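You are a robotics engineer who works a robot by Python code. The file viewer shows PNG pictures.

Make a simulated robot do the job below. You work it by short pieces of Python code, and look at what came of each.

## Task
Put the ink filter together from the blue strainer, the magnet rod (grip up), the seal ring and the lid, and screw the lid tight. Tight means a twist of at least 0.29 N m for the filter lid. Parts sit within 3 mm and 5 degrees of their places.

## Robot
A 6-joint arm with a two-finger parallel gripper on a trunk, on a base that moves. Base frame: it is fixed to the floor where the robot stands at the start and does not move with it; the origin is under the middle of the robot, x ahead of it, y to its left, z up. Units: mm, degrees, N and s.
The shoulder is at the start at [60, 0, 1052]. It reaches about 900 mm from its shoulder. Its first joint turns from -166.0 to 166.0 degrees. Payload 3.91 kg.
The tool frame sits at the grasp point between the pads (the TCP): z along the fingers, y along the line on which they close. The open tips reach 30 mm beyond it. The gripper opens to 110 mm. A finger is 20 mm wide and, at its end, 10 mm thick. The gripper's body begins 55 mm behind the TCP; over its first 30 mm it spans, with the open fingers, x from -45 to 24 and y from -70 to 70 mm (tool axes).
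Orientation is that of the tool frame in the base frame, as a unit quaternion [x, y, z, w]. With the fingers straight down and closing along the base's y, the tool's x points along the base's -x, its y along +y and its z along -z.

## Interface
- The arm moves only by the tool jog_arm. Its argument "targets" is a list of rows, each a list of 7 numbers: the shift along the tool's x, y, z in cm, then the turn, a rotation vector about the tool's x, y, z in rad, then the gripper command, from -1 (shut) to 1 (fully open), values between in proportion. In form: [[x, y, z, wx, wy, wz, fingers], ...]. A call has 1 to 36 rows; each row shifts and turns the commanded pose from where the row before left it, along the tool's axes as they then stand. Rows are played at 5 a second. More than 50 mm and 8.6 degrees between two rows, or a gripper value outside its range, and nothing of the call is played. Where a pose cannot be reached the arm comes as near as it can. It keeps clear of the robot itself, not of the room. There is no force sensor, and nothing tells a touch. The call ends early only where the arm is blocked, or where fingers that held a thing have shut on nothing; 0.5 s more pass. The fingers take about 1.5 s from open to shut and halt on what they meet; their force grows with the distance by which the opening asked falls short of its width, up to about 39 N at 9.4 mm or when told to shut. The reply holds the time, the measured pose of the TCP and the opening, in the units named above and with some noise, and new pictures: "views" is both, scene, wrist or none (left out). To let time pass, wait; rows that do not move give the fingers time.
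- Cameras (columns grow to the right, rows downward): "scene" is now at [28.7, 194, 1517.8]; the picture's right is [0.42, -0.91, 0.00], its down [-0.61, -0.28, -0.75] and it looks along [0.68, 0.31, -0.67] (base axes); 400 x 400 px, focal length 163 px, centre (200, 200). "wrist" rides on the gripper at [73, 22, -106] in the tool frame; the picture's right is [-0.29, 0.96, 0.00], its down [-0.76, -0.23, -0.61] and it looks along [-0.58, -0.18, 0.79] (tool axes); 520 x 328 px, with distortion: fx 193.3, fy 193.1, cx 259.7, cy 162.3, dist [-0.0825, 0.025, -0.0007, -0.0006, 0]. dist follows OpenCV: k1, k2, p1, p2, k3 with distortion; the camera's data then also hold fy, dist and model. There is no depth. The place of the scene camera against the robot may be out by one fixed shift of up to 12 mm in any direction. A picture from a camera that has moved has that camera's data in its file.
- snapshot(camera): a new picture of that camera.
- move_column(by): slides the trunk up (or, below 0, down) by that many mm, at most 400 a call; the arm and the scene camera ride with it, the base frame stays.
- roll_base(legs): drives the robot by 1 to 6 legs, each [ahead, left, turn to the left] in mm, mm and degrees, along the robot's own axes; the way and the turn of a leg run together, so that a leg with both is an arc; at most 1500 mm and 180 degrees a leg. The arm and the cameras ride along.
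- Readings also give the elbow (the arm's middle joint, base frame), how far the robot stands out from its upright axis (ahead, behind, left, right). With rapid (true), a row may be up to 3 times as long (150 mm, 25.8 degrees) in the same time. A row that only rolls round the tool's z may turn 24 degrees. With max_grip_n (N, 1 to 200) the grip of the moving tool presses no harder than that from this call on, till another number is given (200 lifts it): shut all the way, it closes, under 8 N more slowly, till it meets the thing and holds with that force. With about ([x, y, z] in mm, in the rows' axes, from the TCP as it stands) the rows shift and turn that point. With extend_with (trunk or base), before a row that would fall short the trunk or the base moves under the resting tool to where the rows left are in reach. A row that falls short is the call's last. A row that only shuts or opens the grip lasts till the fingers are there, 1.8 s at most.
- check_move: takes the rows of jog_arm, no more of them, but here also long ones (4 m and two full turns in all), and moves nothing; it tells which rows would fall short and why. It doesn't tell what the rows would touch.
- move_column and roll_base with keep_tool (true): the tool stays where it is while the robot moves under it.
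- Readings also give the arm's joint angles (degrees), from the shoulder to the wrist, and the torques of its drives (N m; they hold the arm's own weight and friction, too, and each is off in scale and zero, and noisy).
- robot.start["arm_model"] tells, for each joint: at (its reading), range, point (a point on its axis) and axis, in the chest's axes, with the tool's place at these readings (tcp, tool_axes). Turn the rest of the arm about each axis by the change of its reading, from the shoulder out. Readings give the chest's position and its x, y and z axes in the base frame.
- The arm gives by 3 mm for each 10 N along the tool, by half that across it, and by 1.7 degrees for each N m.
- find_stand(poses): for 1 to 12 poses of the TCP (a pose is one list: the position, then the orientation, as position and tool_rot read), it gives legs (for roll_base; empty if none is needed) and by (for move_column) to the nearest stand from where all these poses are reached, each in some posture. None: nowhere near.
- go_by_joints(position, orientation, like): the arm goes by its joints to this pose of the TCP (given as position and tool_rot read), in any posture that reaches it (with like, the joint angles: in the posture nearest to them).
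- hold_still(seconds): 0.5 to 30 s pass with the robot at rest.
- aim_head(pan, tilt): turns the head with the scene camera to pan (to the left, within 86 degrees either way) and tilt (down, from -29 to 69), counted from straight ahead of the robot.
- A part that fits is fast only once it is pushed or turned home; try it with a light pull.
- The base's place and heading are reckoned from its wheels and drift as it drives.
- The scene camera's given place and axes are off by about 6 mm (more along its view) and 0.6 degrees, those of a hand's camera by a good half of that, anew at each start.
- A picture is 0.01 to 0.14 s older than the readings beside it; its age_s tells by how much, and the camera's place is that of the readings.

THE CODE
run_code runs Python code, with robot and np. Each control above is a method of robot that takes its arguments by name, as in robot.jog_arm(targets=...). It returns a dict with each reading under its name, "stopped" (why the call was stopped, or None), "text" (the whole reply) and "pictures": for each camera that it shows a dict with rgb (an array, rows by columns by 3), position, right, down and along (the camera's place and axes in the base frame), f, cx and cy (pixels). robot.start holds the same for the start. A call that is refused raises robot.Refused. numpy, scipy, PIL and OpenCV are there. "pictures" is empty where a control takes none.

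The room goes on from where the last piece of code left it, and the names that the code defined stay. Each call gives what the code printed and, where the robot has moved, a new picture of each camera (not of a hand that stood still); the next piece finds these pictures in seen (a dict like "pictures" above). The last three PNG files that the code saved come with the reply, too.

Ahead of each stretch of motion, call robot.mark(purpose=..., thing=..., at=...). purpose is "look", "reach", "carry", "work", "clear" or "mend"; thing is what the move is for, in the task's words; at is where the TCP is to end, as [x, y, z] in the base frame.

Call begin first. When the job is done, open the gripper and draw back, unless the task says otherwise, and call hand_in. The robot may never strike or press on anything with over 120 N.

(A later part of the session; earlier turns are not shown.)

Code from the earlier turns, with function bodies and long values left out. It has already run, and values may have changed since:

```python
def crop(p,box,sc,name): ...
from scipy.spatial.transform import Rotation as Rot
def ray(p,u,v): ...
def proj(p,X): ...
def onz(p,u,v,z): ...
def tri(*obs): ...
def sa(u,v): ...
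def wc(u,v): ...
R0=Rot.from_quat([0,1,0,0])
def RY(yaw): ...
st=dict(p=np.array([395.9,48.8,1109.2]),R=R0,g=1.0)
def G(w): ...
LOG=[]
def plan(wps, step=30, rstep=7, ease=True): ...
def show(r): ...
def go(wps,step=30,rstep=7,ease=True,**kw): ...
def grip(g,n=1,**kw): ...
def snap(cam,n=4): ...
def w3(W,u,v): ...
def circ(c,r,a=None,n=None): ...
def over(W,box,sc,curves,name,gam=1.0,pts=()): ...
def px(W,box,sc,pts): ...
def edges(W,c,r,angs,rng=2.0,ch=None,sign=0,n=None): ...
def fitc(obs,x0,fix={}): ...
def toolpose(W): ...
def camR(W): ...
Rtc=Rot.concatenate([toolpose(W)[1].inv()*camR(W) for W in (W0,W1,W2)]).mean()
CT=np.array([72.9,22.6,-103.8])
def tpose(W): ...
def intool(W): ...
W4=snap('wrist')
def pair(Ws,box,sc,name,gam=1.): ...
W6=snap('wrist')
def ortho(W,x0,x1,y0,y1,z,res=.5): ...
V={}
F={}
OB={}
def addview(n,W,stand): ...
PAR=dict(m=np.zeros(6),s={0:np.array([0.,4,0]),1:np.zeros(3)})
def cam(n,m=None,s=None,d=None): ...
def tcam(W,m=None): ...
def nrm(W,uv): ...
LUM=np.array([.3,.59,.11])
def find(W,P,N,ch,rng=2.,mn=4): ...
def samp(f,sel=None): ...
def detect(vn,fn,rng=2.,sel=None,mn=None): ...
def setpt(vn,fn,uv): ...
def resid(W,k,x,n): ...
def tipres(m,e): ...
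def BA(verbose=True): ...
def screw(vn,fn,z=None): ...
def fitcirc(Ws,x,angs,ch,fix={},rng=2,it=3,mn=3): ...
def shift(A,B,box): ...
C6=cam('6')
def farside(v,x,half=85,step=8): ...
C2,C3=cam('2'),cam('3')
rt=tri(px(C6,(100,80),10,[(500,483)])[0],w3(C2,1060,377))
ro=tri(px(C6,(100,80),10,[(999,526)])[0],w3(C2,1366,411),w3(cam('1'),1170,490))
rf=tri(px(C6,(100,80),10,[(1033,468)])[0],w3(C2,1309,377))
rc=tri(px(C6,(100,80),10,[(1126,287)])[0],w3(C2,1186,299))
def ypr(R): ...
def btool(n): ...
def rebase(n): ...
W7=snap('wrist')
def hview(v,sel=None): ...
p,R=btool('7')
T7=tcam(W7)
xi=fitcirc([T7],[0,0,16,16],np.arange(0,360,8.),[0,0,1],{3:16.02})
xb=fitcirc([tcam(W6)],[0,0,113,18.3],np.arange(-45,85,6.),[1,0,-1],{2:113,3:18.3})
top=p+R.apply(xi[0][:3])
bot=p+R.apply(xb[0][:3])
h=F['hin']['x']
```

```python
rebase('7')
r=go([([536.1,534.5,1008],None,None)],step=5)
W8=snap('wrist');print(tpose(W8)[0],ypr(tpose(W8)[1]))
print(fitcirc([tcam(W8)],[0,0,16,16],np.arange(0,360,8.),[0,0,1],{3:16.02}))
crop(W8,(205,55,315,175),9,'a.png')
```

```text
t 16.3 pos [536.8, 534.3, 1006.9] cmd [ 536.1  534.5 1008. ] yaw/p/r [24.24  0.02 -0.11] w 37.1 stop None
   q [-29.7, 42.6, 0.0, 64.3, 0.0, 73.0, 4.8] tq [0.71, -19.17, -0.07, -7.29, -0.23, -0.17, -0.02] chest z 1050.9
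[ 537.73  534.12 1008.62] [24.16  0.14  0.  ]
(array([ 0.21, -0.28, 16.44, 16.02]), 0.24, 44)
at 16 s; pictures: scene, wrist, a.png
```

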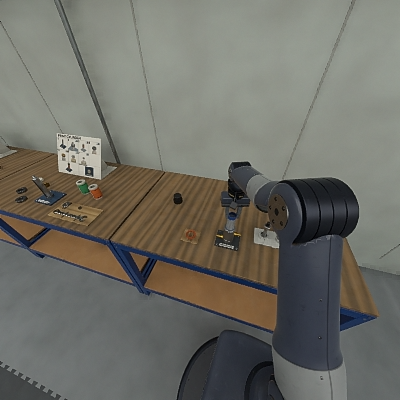

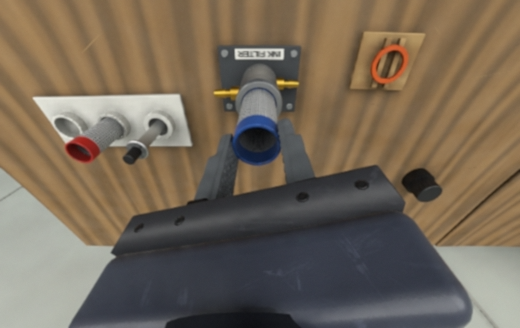

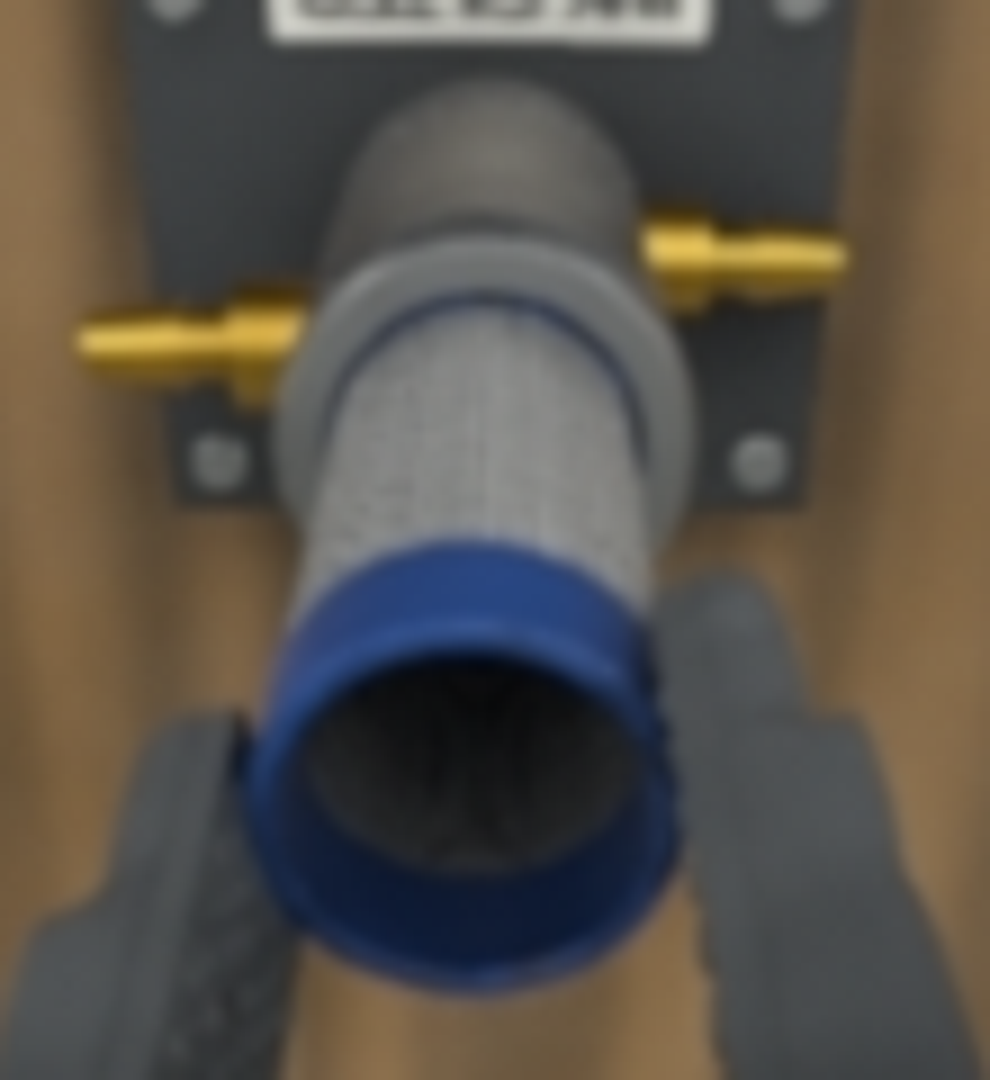

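```python
r=go([([535.9,534.5,939],None,None)],step=12)
W9=snap('wrist');print(tpose(W9)[0],ypr(tpose(W9)[1]))
print(fitcirc([tcam(W9)],[0,0,16,16],np.arange(0,360,8.),[0,0,1],{3:16.02}))
crop(W9,(195,55,325,185),8,'a.png')
```

```text
t 18.0 pos [537.2, 534.5, 939.2] cmd [535.9 534.5 939. ] yaw/p/r [24.24 -0.11 -0.02] w 37.1 stop None
   q [-29.7, 47.5, 0.0, 68.5, 0.0, 63.8, 4.8] tq [1.46, -16.99, -0.13, -5.84, -0.36, -0.35, -0.03] chest z 1051.0
[537.06 534.66 939.88] [24.3  -0.05 -0.04]
(array([-0.01, -0.37, 16.77, 16.02]), 0.23, 44)
at 18 s; pictures: scene, wrist, a.png
```

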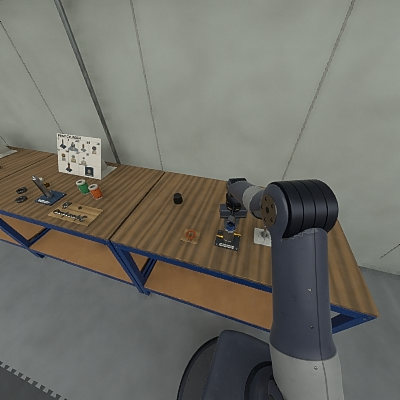

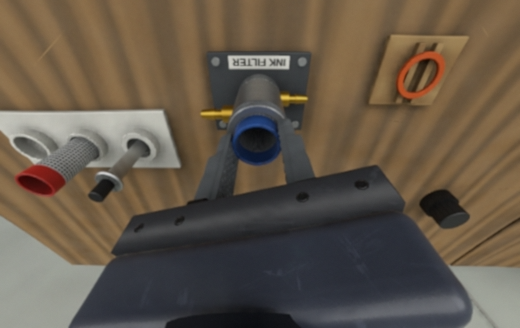

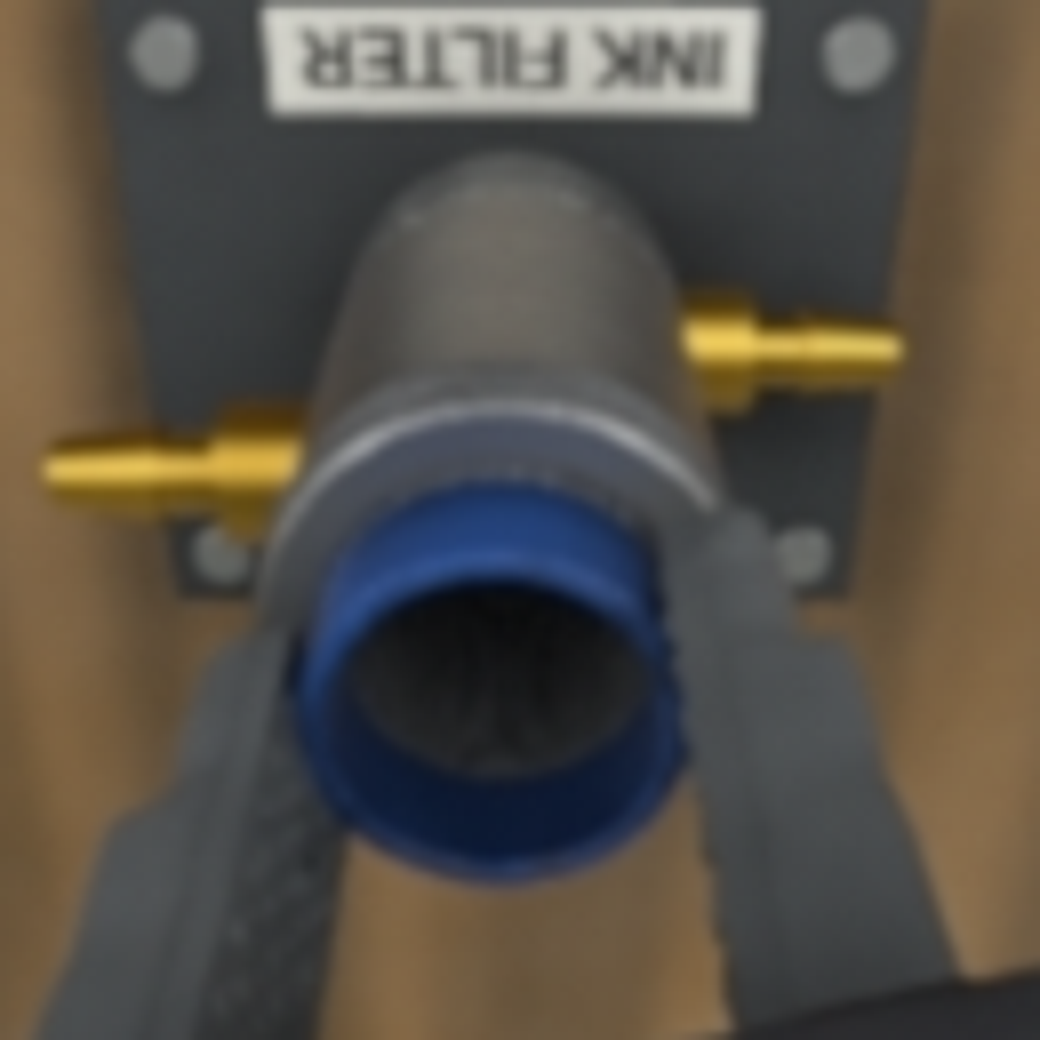

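```python
r=go([([535.8,534.4,936.5],None,None)],step=3)
W10=snap('wrist');print(tpose(W10)[0],ypr(tpose(W10)[1]))
print(fitcirc([tcam(W10)],[0,0,16,16],np.arange(0,360,8.),[0,0,1],{3:16.02}))
for n,W in(('8',W8),('9',W9),('10',W10)): addview(n,W,1)
for rng in (2.5,1.5):
    for v in ('8','9','10'):
        detect(v,'tray',rng);detect(v,'label',rng);detect(v,'redin',1.3);detect(v,'rodcup',rng,farside(v,F['rodcup']['x'],110,15)+180);detect(v,'rodtop',rng,farside(v,F['rodtop']['x'],90,20))
        for s_ in (('s1','s3') if v!='8' else ('s1','s2','s3','s4')): screw(v,s_)
    screw('7','s4')
    BA(rng<2)
for v in ('8','9','10'): print(btool(v)[0],ypr(btool(v)[1]))
pair([W9,W10],(215,90,305,175),8,'a.png')
```

```text
t 18.4 pos [537.1, 534.4, 939.2] cmd [535.8 534.4 936.5] yaw/p/r [24.24 -0.36  0.04] w 37.1 stop None
   q [-29.7, 47.4, 0.0, 68.7, 0.0, 63.5, 4.8] tq [0.97, -14.09, -0.02, -3.65, -0.22, 0.07, -0.12] chest z 1051.1
[537.49 533.52 940.07] [24.26 -0.21  0.01]
(array([ 0.08, -0.35, 16.65, 16.02]), 0.24, 44)
mount [ 3.46  2.95 -4.77  0.21 -0.14 -0.21] [0.59 0.3  0.97 0.05 0.1  0.12] e [-0.58  0.28] stands {1: array([0., 0., 0.]), 0: array([ 2.77, -0.68, -0.2 ])}
0 [-0.44  0.29 -0.42 -0.01  0.05  0.05] {'tray': 0.13, 's1': 0.21, 's2': 0.1, 'rodtop': 0.13}
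1 [-0.81 -0.04  0.36 -0.01  0.02  0.04] {'tray': 0.11, 'label': 0.08, 'blue0': 0.16, 's1': 0.22, 's2': 0.16, 'rodtop': 0.11, 'rodcup': 0.16}
2 [ 0.42 -0.26 -0.37  0.04 -0.02 -0.05] {'tray': 0.13, 'blue0': 0.1, 's2': 0.13, 'red': 0.18, 'redin': 0.09, 'rodtop': 0.14, 'rodcup': 0.13, 'bcup': 0.17}
3 [0.26 0.32 0.06 0.01 0.01 0.02] {'tray': 0.19, 'blue0': 0.1, 'red': 0.18, 'redin': 0.18, 'rodtop': 0.12, 'rodcup': 0.16, 'bcup': 0.14}
5 [ 0.59 -0.31 -0.09 -0.04 -0.05 -0.04] {'tray': 0.13, 'label': 0.17, 'hin': 0.32, 's1': 0.15, 's2': 0.17, 's3': 0.19, 'rodtop': 0.21, 'rodcup': 0.12}
6 [ 0.84  0.55  0.16 -0.01 -0.06 -0.01] {'tray': 0.09, 'label': 0.08, 'hin': 0.15, 's1': 0.04, 's2': 0.02, 's3': 0.26, 'red': 0.15, 'redin': 0.13, 'rodtop': 0.1, 'rodcup': 0.09, 'bcup': 0.13}
7 [ 0.25 -0.34 -0.3   0.02  0.06 -0.  ] {'tray': 0.11, 'redin': 0.14, 'bcup': 0.21, 'rodcup': 0.08, 'rodtop': 0.12, 'label': 0.05, 's1': 0.09, 's2': 0.06, 's3': 0.07, 'hin': 0.12, 's4': 0.23}
8 [-0.24 -0.24 -0.08  0.01  0.02  0.08] {'tray': 0.17, 'label': 0.13, 'redin': 0.2, 'rodcup': 0.12, 'rodtop': 0.08, 's1': 0.12, 's2': 0.11, 's3': 0.24, 's4': 0.22}
9 [-0.25 -0.43  0.69 -0.03 -0.04 -0.05] {'tray': 0.13, 'label': 0.09, 'redin': 0.23, 'rodcup': 0.05, 'rodtop': 0.11, 's1': 0.05, 's3': 0.06}
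10 [-0.61  0.46 -0.01  0.03  0.01 -0.03] {'tray': 0.11, 'label': 0.1, 'redin': 0.13, 'rodcup': 0.09, 'rodtop': 0.12, 's1': 0.03, 's3': 0.04}
tray [641.97 283.88 802.51   7.52  50.59 131.02] sd [1.04 0.71 1.3  0.13 0.16 0.35]
label [499.38 529.5  803.21   7.51   7.52  35.85] sd [0.7  0.37 1.35 0.2  0.06 0.14]
hin [537.51 534.7  904.88  19.2 ] sd [0.7  0.4  1.22 0.1 ]
blue0 [652.13 199.08 900.39  15.94] sd [1.22 0.91 1.44 0.12]
s1 [504.58 479.3  803.89] sd [0.73 0.38 1.35]
s2 [584.52 489.55 804.18] sd [0.81 0.44 1.33]
s3 [491.4  579.38 803.49] sd [0.71 0.48 1.48]
red [642.11 283.95 899.76  18.64] sd [1.01 0.71 1.2  0.22]
redin [641.72 283.91 898.92  16.01] sd [0.99 0.7  1.15 0.05]
rodtop [630.8  369.02 915.9    7.37] sd [0.88 0.53 1.13 0.09]
rodcup [631.1  368.82 819.37  16.85] sd [0.92 0.53 1.27 0.09]
bcup [652.76 199.26 819.59  20.26] sd [1.16 0.91 1.3  0.11]
s4 [590.73 600.23 750.93] sd [19.51 10.75 54.53]
[ 537.45  534.   1008.51] [24.23  0.15  0.02]
[536.9  534.11 940.63] [24.25 -0.08 -0.09]
[536.86 534.   940.04] [24.22 -0.21  0.05]
at 18 s; pictures: scene, wrist, a.png
```

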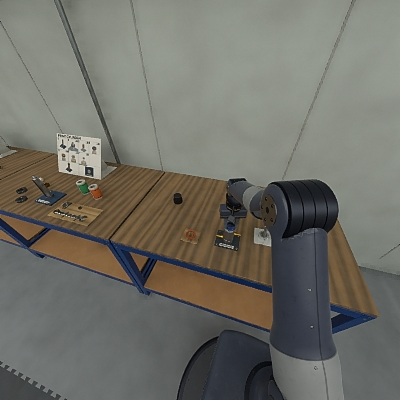

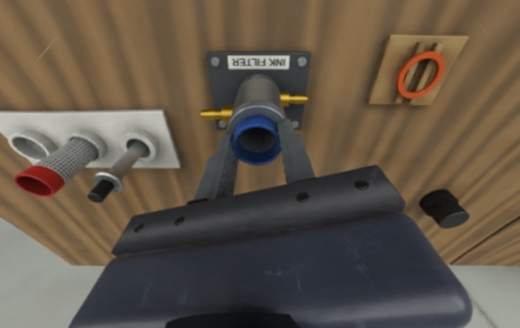

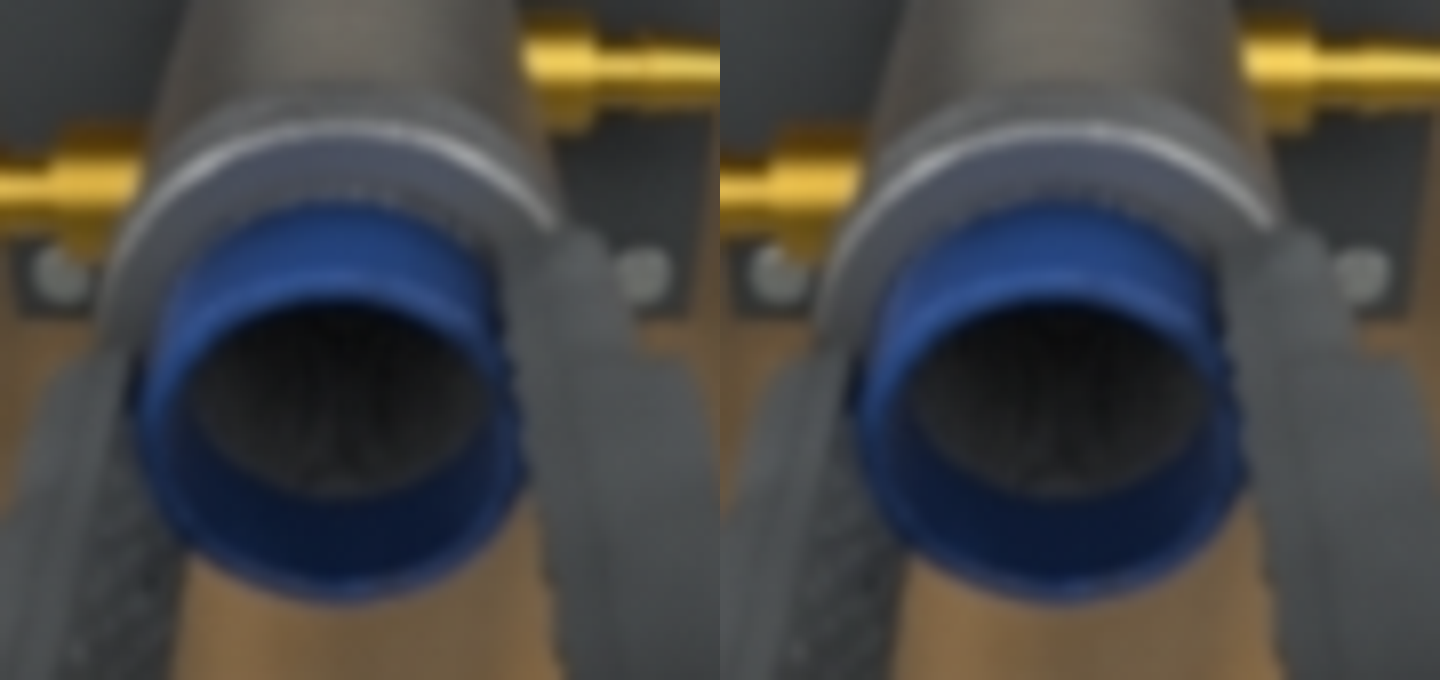

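```python
robot.mark(purpose='clear',thing='blue strainer',at=[536,534,975])
r=grip(G(50))
W11=snap('wrist')
robot.mark(purpose='reach',thing='magnet rod',at=[631,369,933])
r=go([([536,534,972],None,None),([556,500,982],None,G(48)),([615,395,978],None,G(40)),([630.8,369,962],None,G(36))],step=25)
W12=snap('wrist')
addview('11',W11,1);addview('12',W12,1)
crop(W12,(0,0,520,328),3,'a.png');pair([W10,W11],(215,90,305,175),8,'b.png')
```

```text
t 19.2 pos [536.2, 536.5, 940.5] cmd [535.8 534.4 936.5] yaw/p/r [24.13 -0.34 -0.07] w 48.6 stop None
   q [-29.9, 47.3, 0.0, 68.8, 0.1, 63.4, 5.0] tq [4.81, -13.84, 0.05, -2.86, -1.56, 0.3, -0.06] chest z 1052.5
t 22.1 pos [633.1, 367.3, 964.2] cmd [630.8 369.  962. ] yaw/p/r [24.24 -0.29 -0.3 ] w 35.5 stop None
   q [-10.3, 50.9, 0.0, 57.7, -0.1, 71.0, -14.6] tq [-0.03, -20.96, -0.1, -6.67, -0.07, -0.12, 0.01] chest z 1051.7
at 22 s; pictures: scene, wrist, a.png, b.png
```

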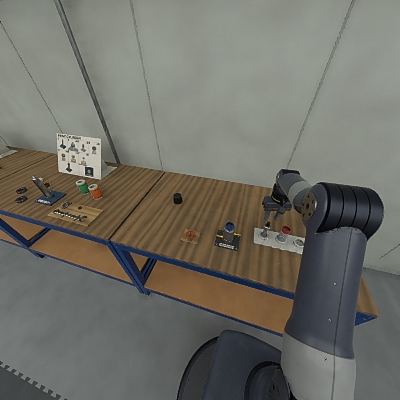

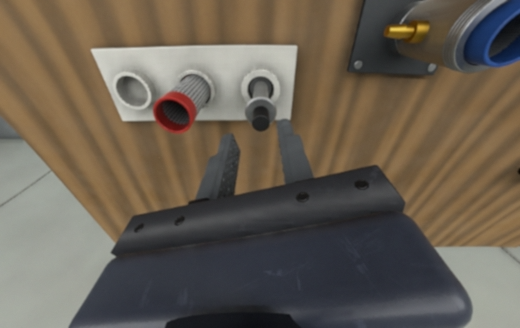

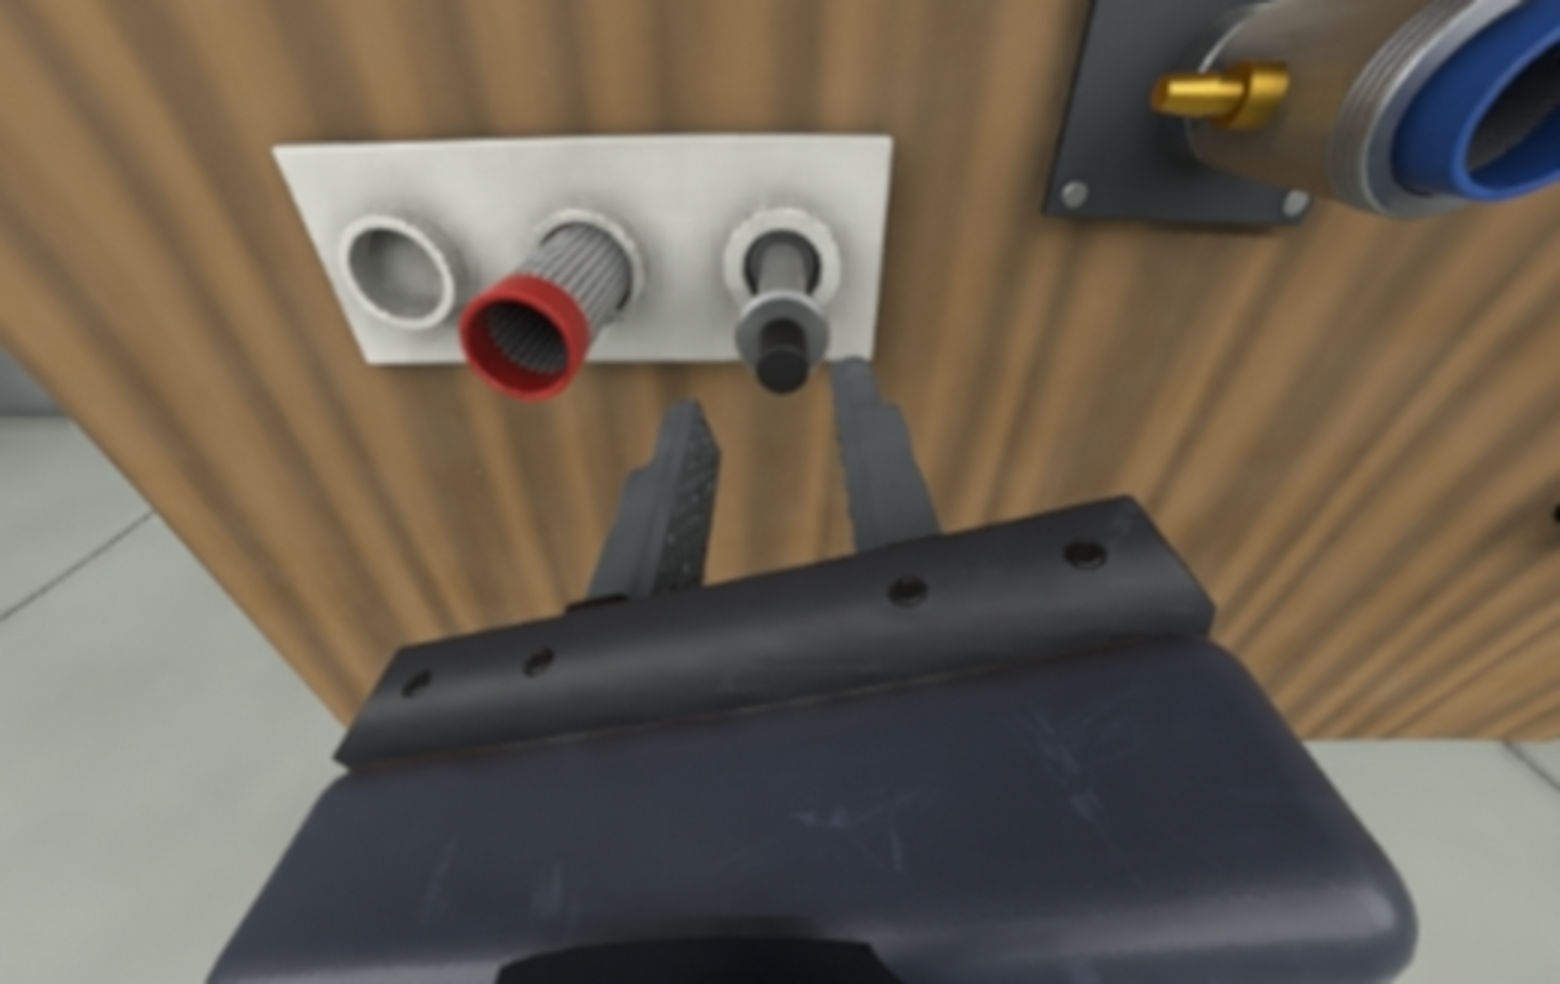

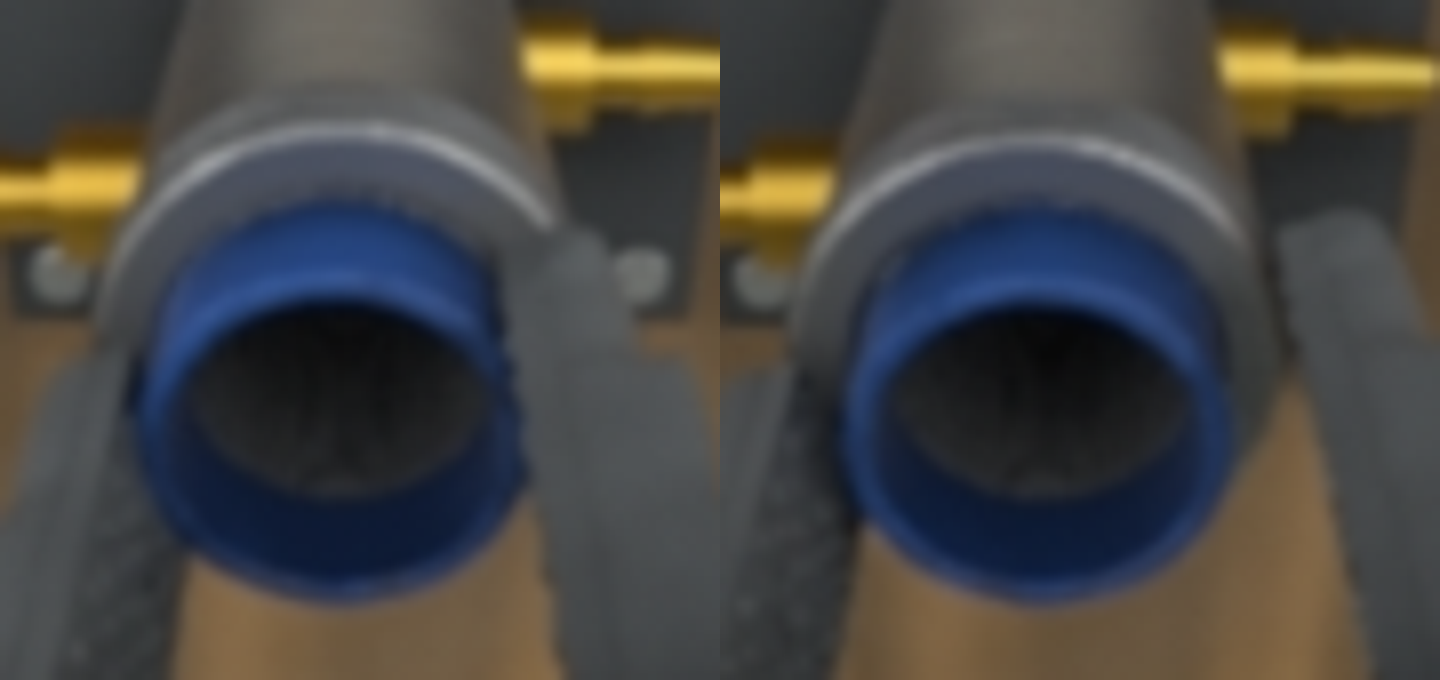

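```python
F['s4']['x']=F['s2']['x']+F['s3']['x']-F['s1']['x']
for rng in (2.5,1.5):
    v='11';detect(v,'tray',rng);detect(v,'label',rng);detect(v,'redin',1.3);screw(v,'s1');screw(v,'s3');detect(v,'rodtop',rng,farside(v,F['rodtop']['x'],90,20))
    v='12';detect(v,'tray',rng);detect(v,'redin',1.3);detect(v,'bcup',rng);detect(v,'rodcup',rng,farside(v,F['rodcup']['x'],110,15)+180);detect(v,'rodtop',rng,farside(v,F['rodtop']['x'],90,20));screw(v,'s2')
    BA(False)
for v in ('10','11','12'): print(btool(v)[0],ypr(btool(v)[1]))
h=F['hin']['x'];print(h,PAR['m'],F['rodtop']['x'])
for v in ('9','10','11'): print(v,fitcirc([cam(v)],[h[0],h[1],923.5,16],np.arange(0,360,8.),[0,0,1],{3:16.02}))
bt=fitcirc([cam('11'),cam('12')],[h[0],h[1],923.5,16],np.arange(0,360,8.),[0,0,1],rng=3);print(bt);bt=bt[0]
over(cam('12'),(380,0,520,90),10,[circ(h[:3],19.5),circ(h[:3],26.3),circ(bt[:3],16),circ(bt[:3],18.6),circ([h[0],h[1],826],25)],'a.png')
crop(W12,(380,0,520,90),10,'b.png');crop(W12,(225,60,300,145),12,'c.png')
```

```text
[536.95 533.93 940.47] [24.22 -0.22  0.03]
[535.54 536.72 940.7 ] [24.15 -0.32  0.15]
[633.9  367.26 964.41] [24.22 -0.24 -0.08]
[537.22 534.6  906.03  19.13] [ 3.59  2.84 -4.78  0.19 -0.18 -0.25] [630.32 369.62 916.81   7.43]
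9 (array([537.01, 533.64, 924.53,  16.02]), 0.25, 45)
10 (array([536.93, 533.59, 924.03,  16.02]), 0.26, 44)
11 (array([537.01, 535.  , 922.75,  16.02]), 0.11, 45)
(array([537.74, 535.09, 921.7 ,  16.16]), 0.11, 65)
at 22 s; pictures: a.png, b.png, c.png
```

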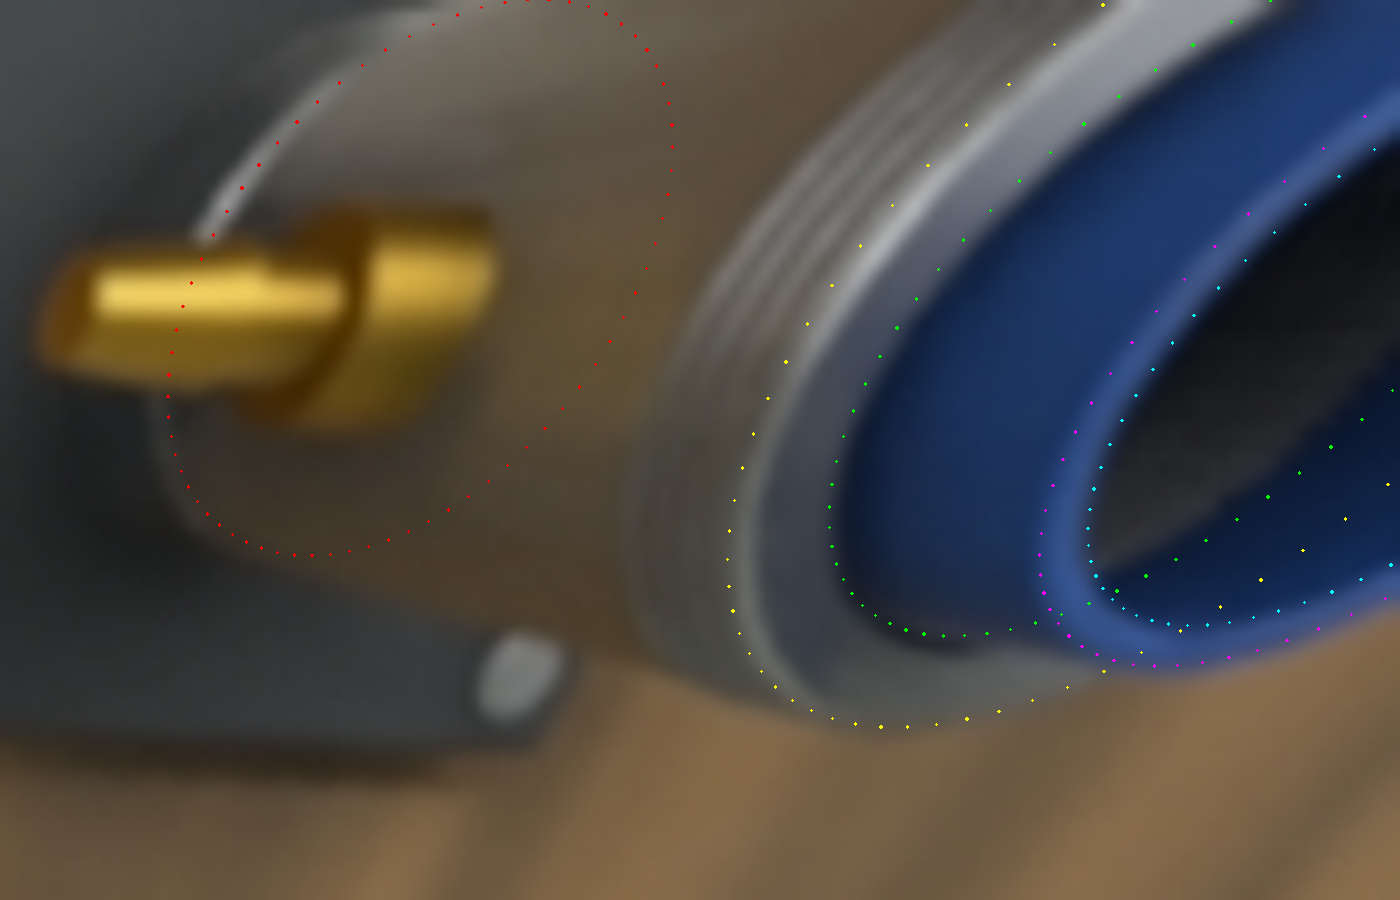

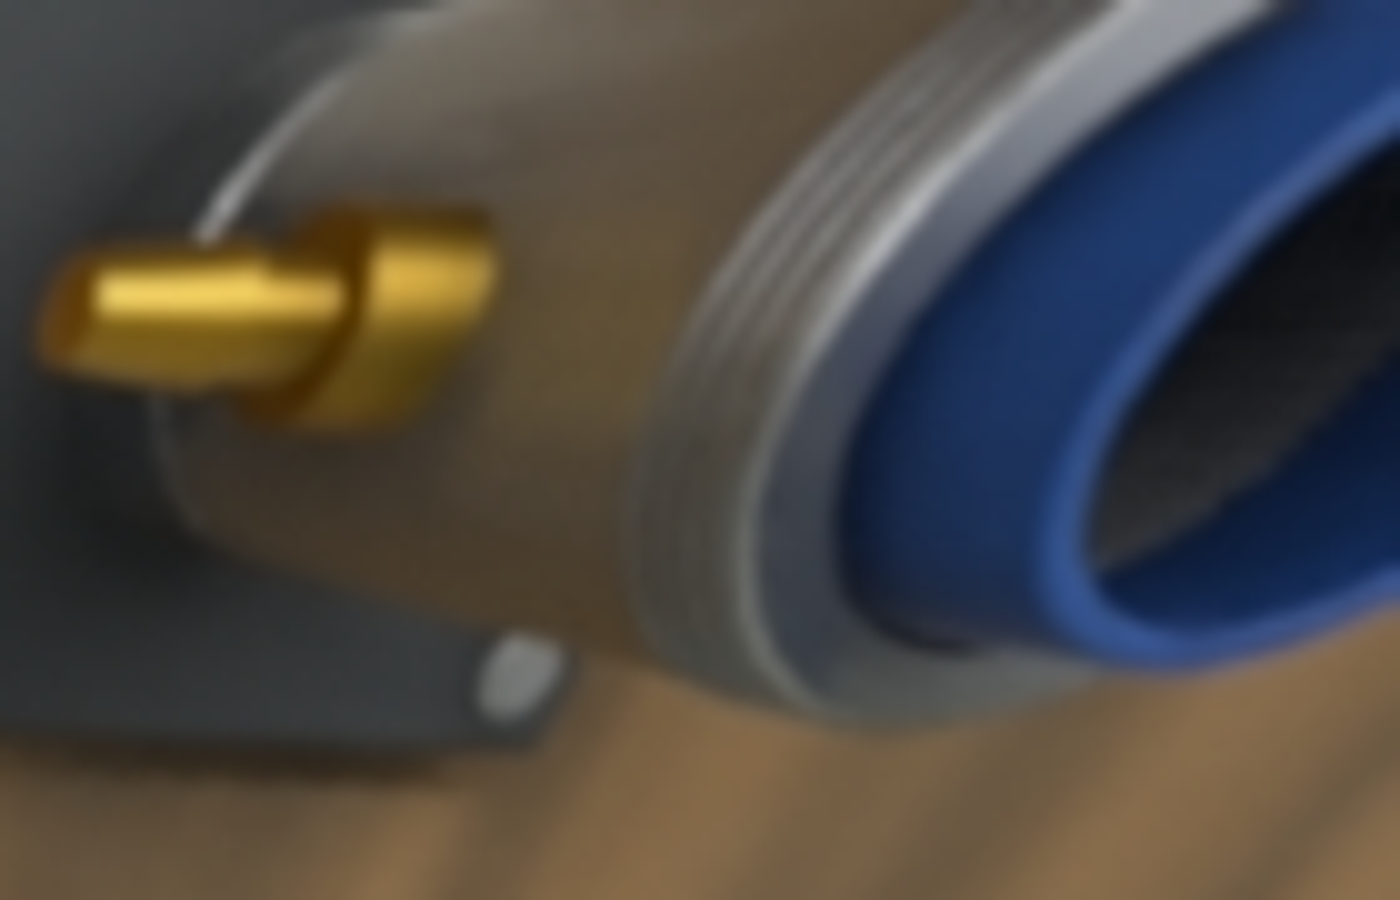

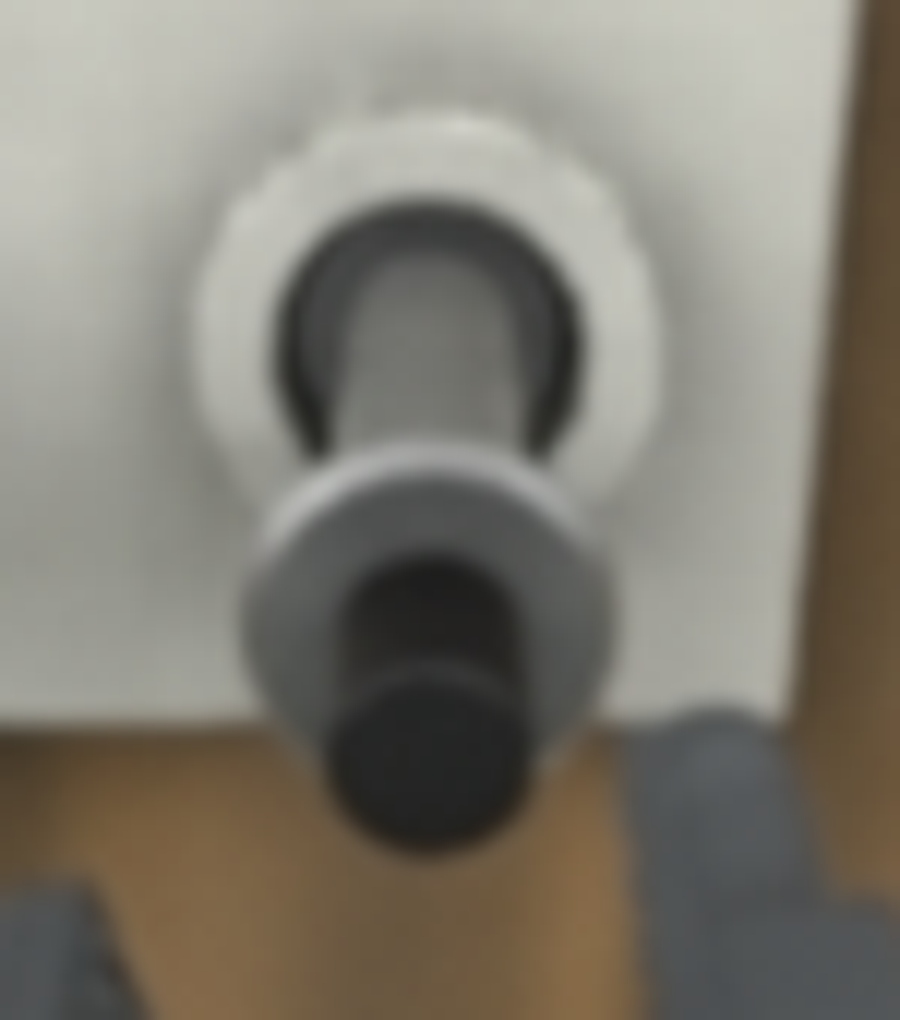

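```python
F['btop']=dict(k='c',x=bt.copy(),ch=[0,0,1])
for rng in (2.5,1.5):
    detect('11','btop',1.5);detect('12','btop',1.5);detect('12','hin',rng,np.r_[np.arange(230,360,8),0,8,16]);screw('12','s4')
    BA(False)
print(F['hin']['x'],F['btop']['x'],F['rodtop']['x'],F['rodcup']['x'],F['tray']['x'],[btool(v)[0] for v in('11','12')],PAR['m'])
print('screw centre',np.mean([F[k]['x'] for k in('s1','s2','s3','s4')],0))
rt=F['rodtop']['x']
fl=fitcirc([cam(v) for v in('12','9','2','3')],[rt[0],rt[1],893,15],np.r_[np.arange(-90,-40,8.),np.arange(55,100,8.)],LUM);print('flange',fl)
rebase('12')
r=go([([rt[0],rt[1],950],RY(24.2),None),([rt[0],rt[1],rt[2]+17.5],None,G(30))],step=10)
W13=snap('wrist');addview('13',W13,1)
for rng in (2.5,1.5):
    v='13';detect(v,'tray',rng);detect(v,'redin',1.3);detect(v,'bcup',rng);detect(v,'rodcup',rng,farside(v,F['rodcup']['x'],110,15)+180);detect(v,'rodtop',rng,farside(v,F['rodtop']['x'],90,20));screw(v,'s2')
    BA(False)
p,R=btool('13');print(p,ypr(R),'rod in tool',R.inv().apply(F['rodtop']['x'][:3]-p),R.inv().apply(F['rodcup']['x'][:3]-p))
crop(W13,(215,70,305,170),10,'a.png')
```

```text
[537.32 534.65 906.24  19.12] [537.62 535.02 921.76  16.13] [630.32 369.65 916.87   7.42] [630.62 369.5  820.83  16.8 ] [641.56 284.91 804.03   7.57  50.36 130.48] [array([535.53, 536.7 , 940.67]), array([633.81, 367.27, 964.43])] [ 3.65  2.83 -4.75  0.19 -0.2  -0.26]
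screw centre [540.15 535.74 798.87]
flange (array([628.74, 369.08, 895.17,  15.11]), 0.38, 33)
t 23.9 pos [628.9, 371.0, 930.3] cmd [630.3 369.7 934.4] yaw/p/r [24.24  0.38 -0.15] w 29.2 stop None
   q [-10.6, 53.0, 0.0, 59.8, -0.3, 67.4, -14.1] tq [0.36, -20.81, -0.11, -6.51, 0.01, -0.03, -0.04] chest z 1051.7
[629.67 369.89 931.64] [24.18  0.38 -0.2 ] rod in tool [-0.38 -0.3  14.75] [ -1.15  -0.19 110.66]
at 24 s; pictures: scene, wrist, a.png
```

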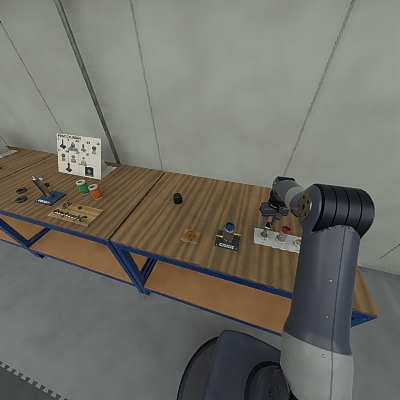

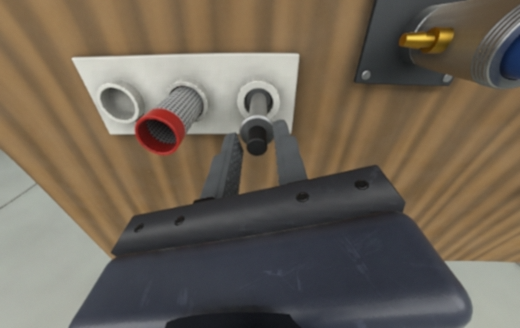

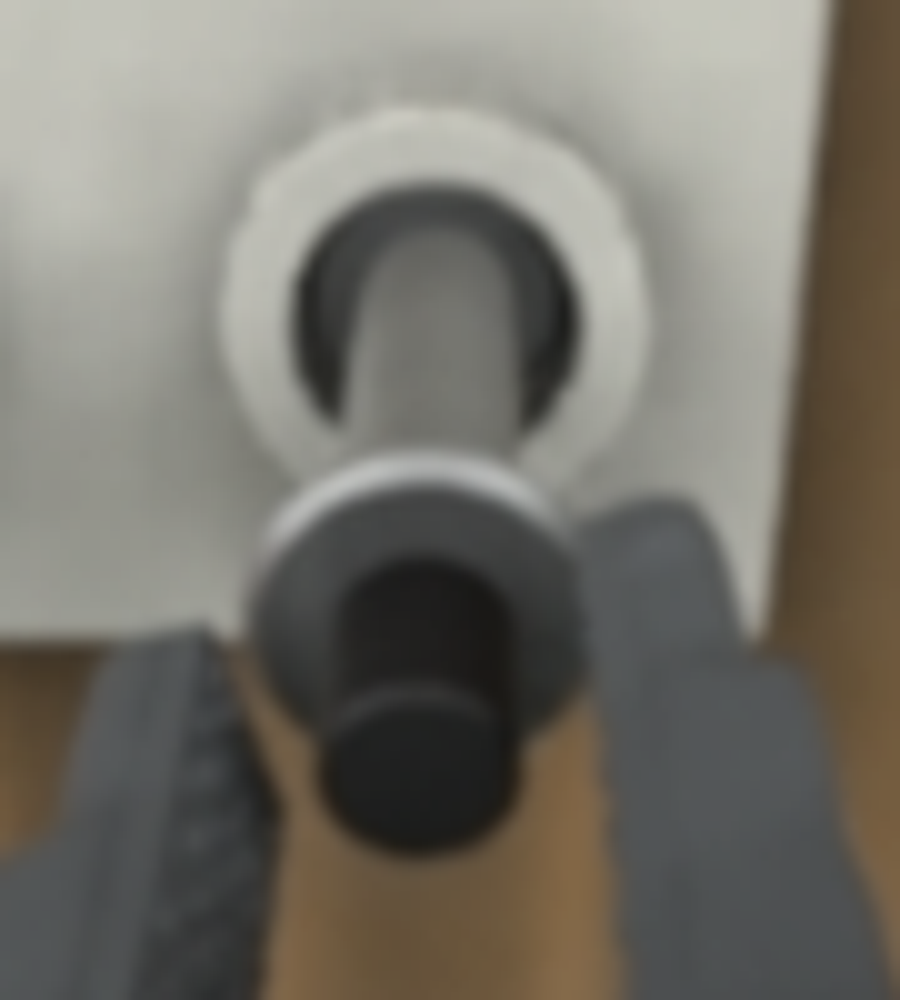

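```python
rows,end=plan([(st['p']+[0.3,0,2.5],None,G(24))]);rows+=[[0,0,0,0,0,0,-1]]
r=robot.jog_arm(targets=rows,max_grip_n=25);st['p'],st['R'],st['g']=end[0],end[1],-1;LOG.append(r);show(r)
W14=snap('wrist');addview('14',W14,1)
robot.mark(purpose='carry',thing='magnet rod',at=[537.6,535,958])
p=st['p'].copy()
r=go([(p+[0,0,45],None,None),([622,385,1040],None,None),([595,425,1078],None,None),([568,470,1082],None,None)],step=25)
W15=snap('wrist');addview('15',W15,1)
pair([W13,W14,W15],(225,70,290,170),8,'a.png');crop(W15,(0,0,520,328),3,'b.png')
```

```text
t 25.0 pos [629.8, 370.4, 934.1] cmd [630.6 369.7 936.9] yaw/p/r [24.13  0.2   0.16] w 15.2 stop None
   q [-10.5, 52.9, 0.0, 59.5, 0.1, 67.8, -14.5] tq [-0.05, -20.65, 0.01, -7.09, -0.06, 0.0, 0.02] chest z 1051.7
t 27.6 pos [567.3, 472.6, 1077.4] cmd [ 568.  470. 1082.] yaw/p/r [24.13  0.34  0.07] w 15.3 stop None
   q [-22.3, 39.5, 0.0, 57.1, 0.2, 83.6, -2.6] tq [0.62, -19.35, -0.02, -8.37, 0.1, 0.06, -0.06] chest z 1051.7
at 28 s; pictures: scene, wrist, a.png, b.png
```

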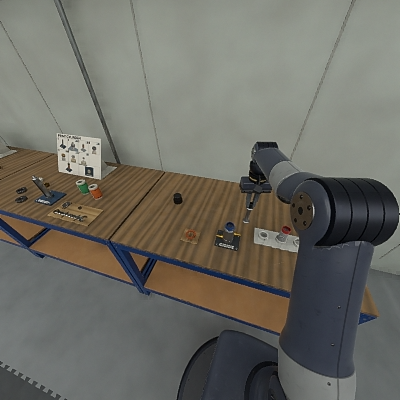

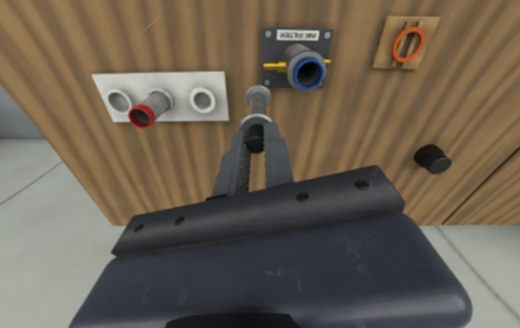

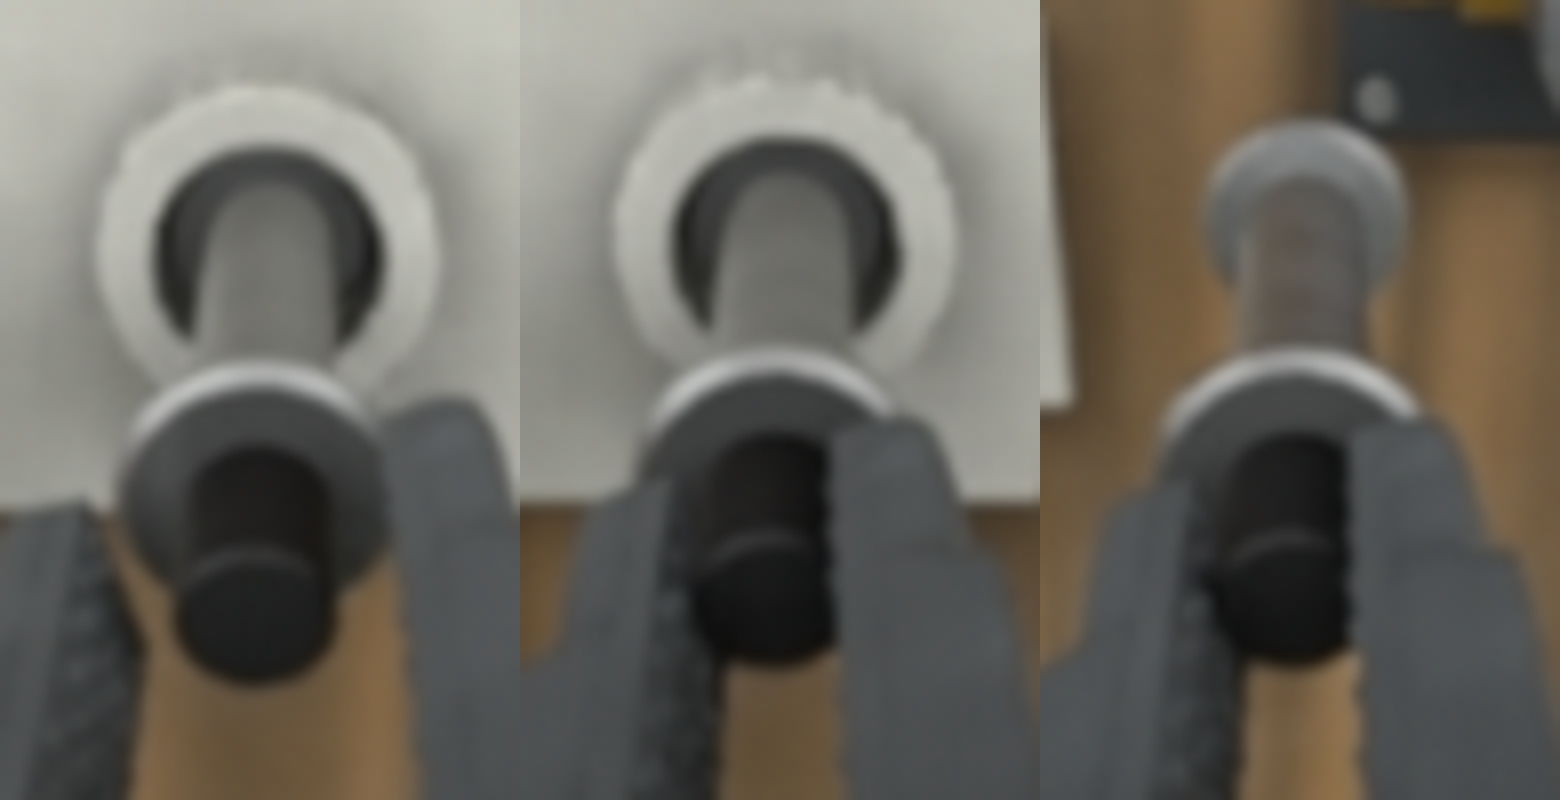

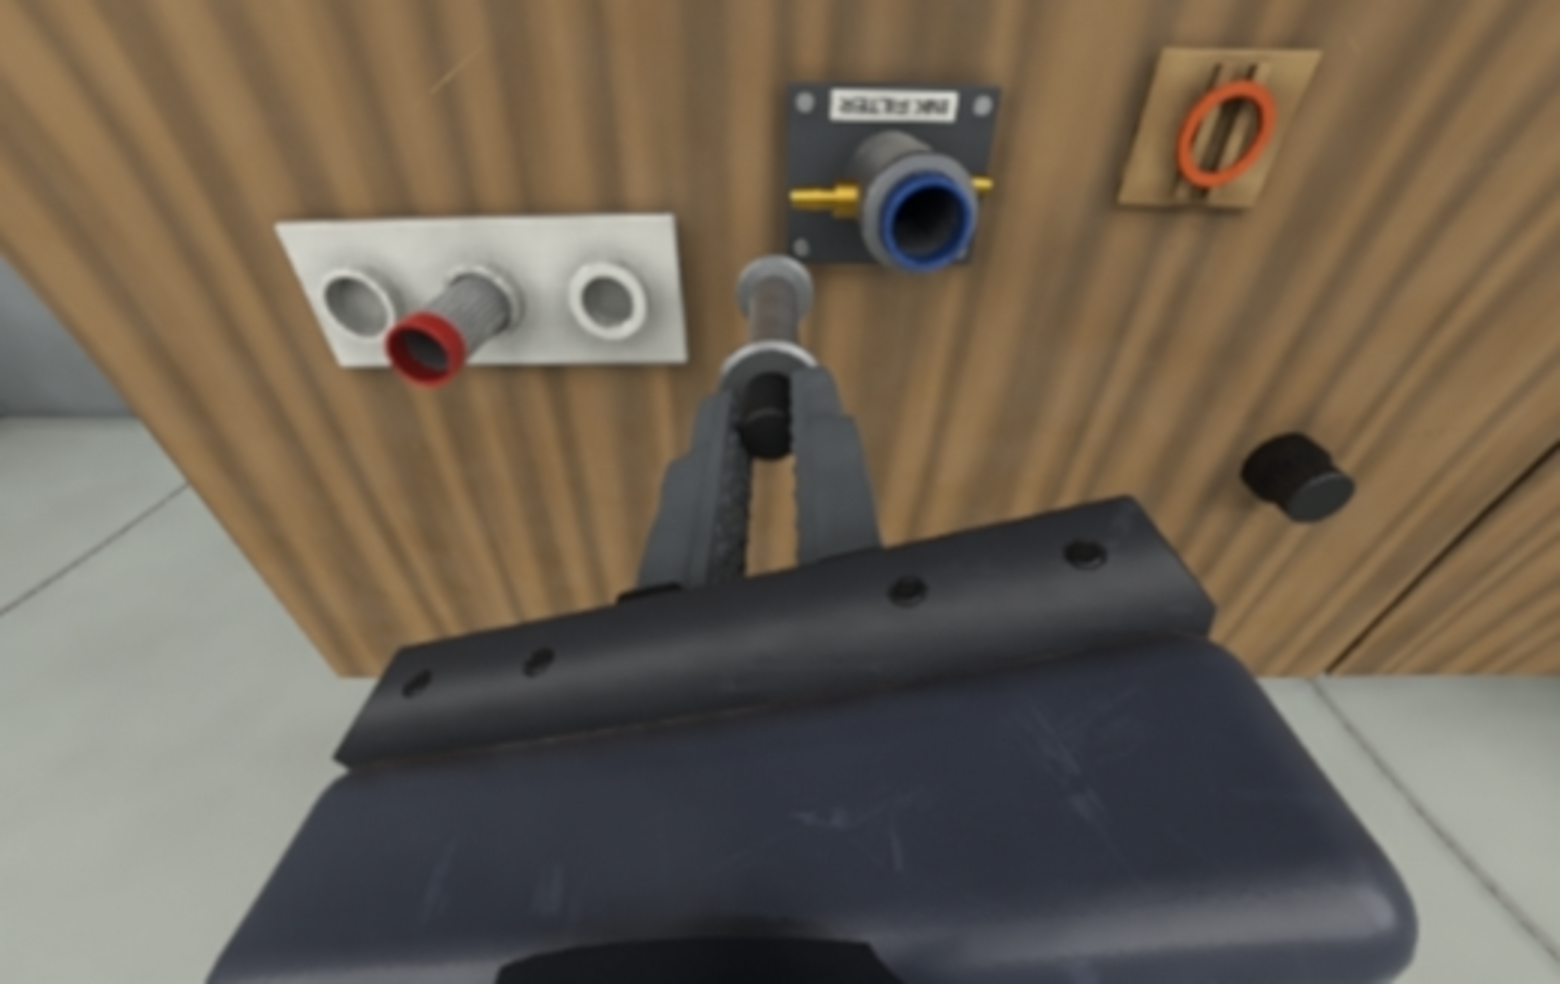

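```python
def std(v,fs,scr=(),do=True):
    for rng in (2.5,1.5):
        for f in fs:
            if f=='rodcup': detect(v,f,rng,farside(v,F[f]['x'],110,15)+180)
            else: detect(v,f,1.3 if f in('redin','btop') else rng)
        for s_ in scr: screw(v,s_)
        if do: BA(False)
    p,R=btool(v);print(v,'tool',p,ypr(R),'cmd',st['p'],ypr(st['R']))
    print({f:round(float(np.median(abs(resid(cam(v),F[f]['k'],F[f]['x'],n)))),2) for (vv,f),(uv,n) in OB.items() if vv==v})
    return p,R
import time;t0=time.time()
p14,R14=std('14',['tray','redin','bcup','rodcup'],['s2'])
print('cup floor in tool',R14.inv().apply(np.r_[F['rodcup']['x'][:2],804]-p14))
p,R=std('15',['tray','redin','bcup','rodcup','label','btop'],['s1','s2','s3'])
for z in (124,127,130): print(fitcirc([tcam(W15)],[0,0,z,15],np.arange(-85,120,8.),[1,0,-1],{2:z}))
print(F['btop']['x'],F['hin']['x'],time.time()-t0)
```

```text
14 tool [630.69 369.59 934.3 ] [24.13  0.35  0.28] cmd [ 568.  470. 1082.] [24.2  0.   0. ]
{'tray': 0.1, 'redin': 0.1, 'bcup': 0.12, 'rodcup': 0.1, 's2': 0.04}
cup floor in tool [ -0.36  -0.39 130.3 ]
15 tool [ 566.95  471.93 1078.23] [24.21  0.29  0.16] cmd [ 568.  470. 1082.] [24.2  0.   0. ]
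{'tray': 0.11, 'redin': 0.3, 'bcup': 0.17, 'rodcup': 0.09, 'label': 0.07, 'btop': 0.2, 's1': 0.05, 's2': 0.12, 's3': 0.26}
(array([  0.64,  -0.09, 124.  ,  15.51]), 0.33, 23)
(array([ -0.34,  -0.42, 127.  ,  15.71]), 0.33, 23)
(array([ -1.34,  -0.75, 130.  ,  15.92]), 0.34, 23)
[537.41 535.19 921.93  16.06] [537.11 534.69 906.55  19.1 ] 10.809059858322144
at 28 s; pictures: none, as the robot has not moved
```

```python
rebase('15');b=F['btop']['x']
r=go([([541,528,1070],None,None),([b[0]-.2,b[1]+.2,1058.5],Rot.from_euler('ZYX',[24.2,.1,.05],degrees=True)*R0,None)],step=18)
W16=snap('wrist');addview('16',W16,1)
p,R=std('16',['tray','redin','bcup','rodcup','label'],['s1','s2','s3','s4'])
b=F['btop']['x'];foot=p+R.apply([-.2,-.4,126.5]);print('foot',foot,'btop',b)
over(cam('16'),(225,65,295,125),16,[circ(b[:3],16.1),circ(b[:3],18.6),circ(foot,15.2)],'a.png')
```

```text
t 29.3 pos [536.5, 534.3, 1059.0] cmd [ 537.2  535.4 1058.5] yaw/p/r [24.13 -0.25  0.06] w 15.3 stop None
   q [-29.7, 39.8, 0.0, 59.7, 0.0, 80.2, 4.8] tq [0.32, -19.24, -0.09, -8.08, 0.1, -0.04, -0.01] chest z 1051.7
16 tool [ 536.83  534.59 1060.8 ] [24.23 -0.09 -0.  ] cmd [ 537.21  535.39 1058.5 ] [24.2   0.1   0.05]
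{'tray': 0.18, 'redin': 0.19, 'bcup': 0.2, 'rodcup': 0.15, 'label': 0.09, 's1': 0.04, 's2': 0.09, 's3': 0.08, 's4': 0.44}
foot [537.37 534.39 934.3 ] btop [537.37 535.29 921.85  16.06]
at 29 s; pictures: scene, wrist, a.png
```

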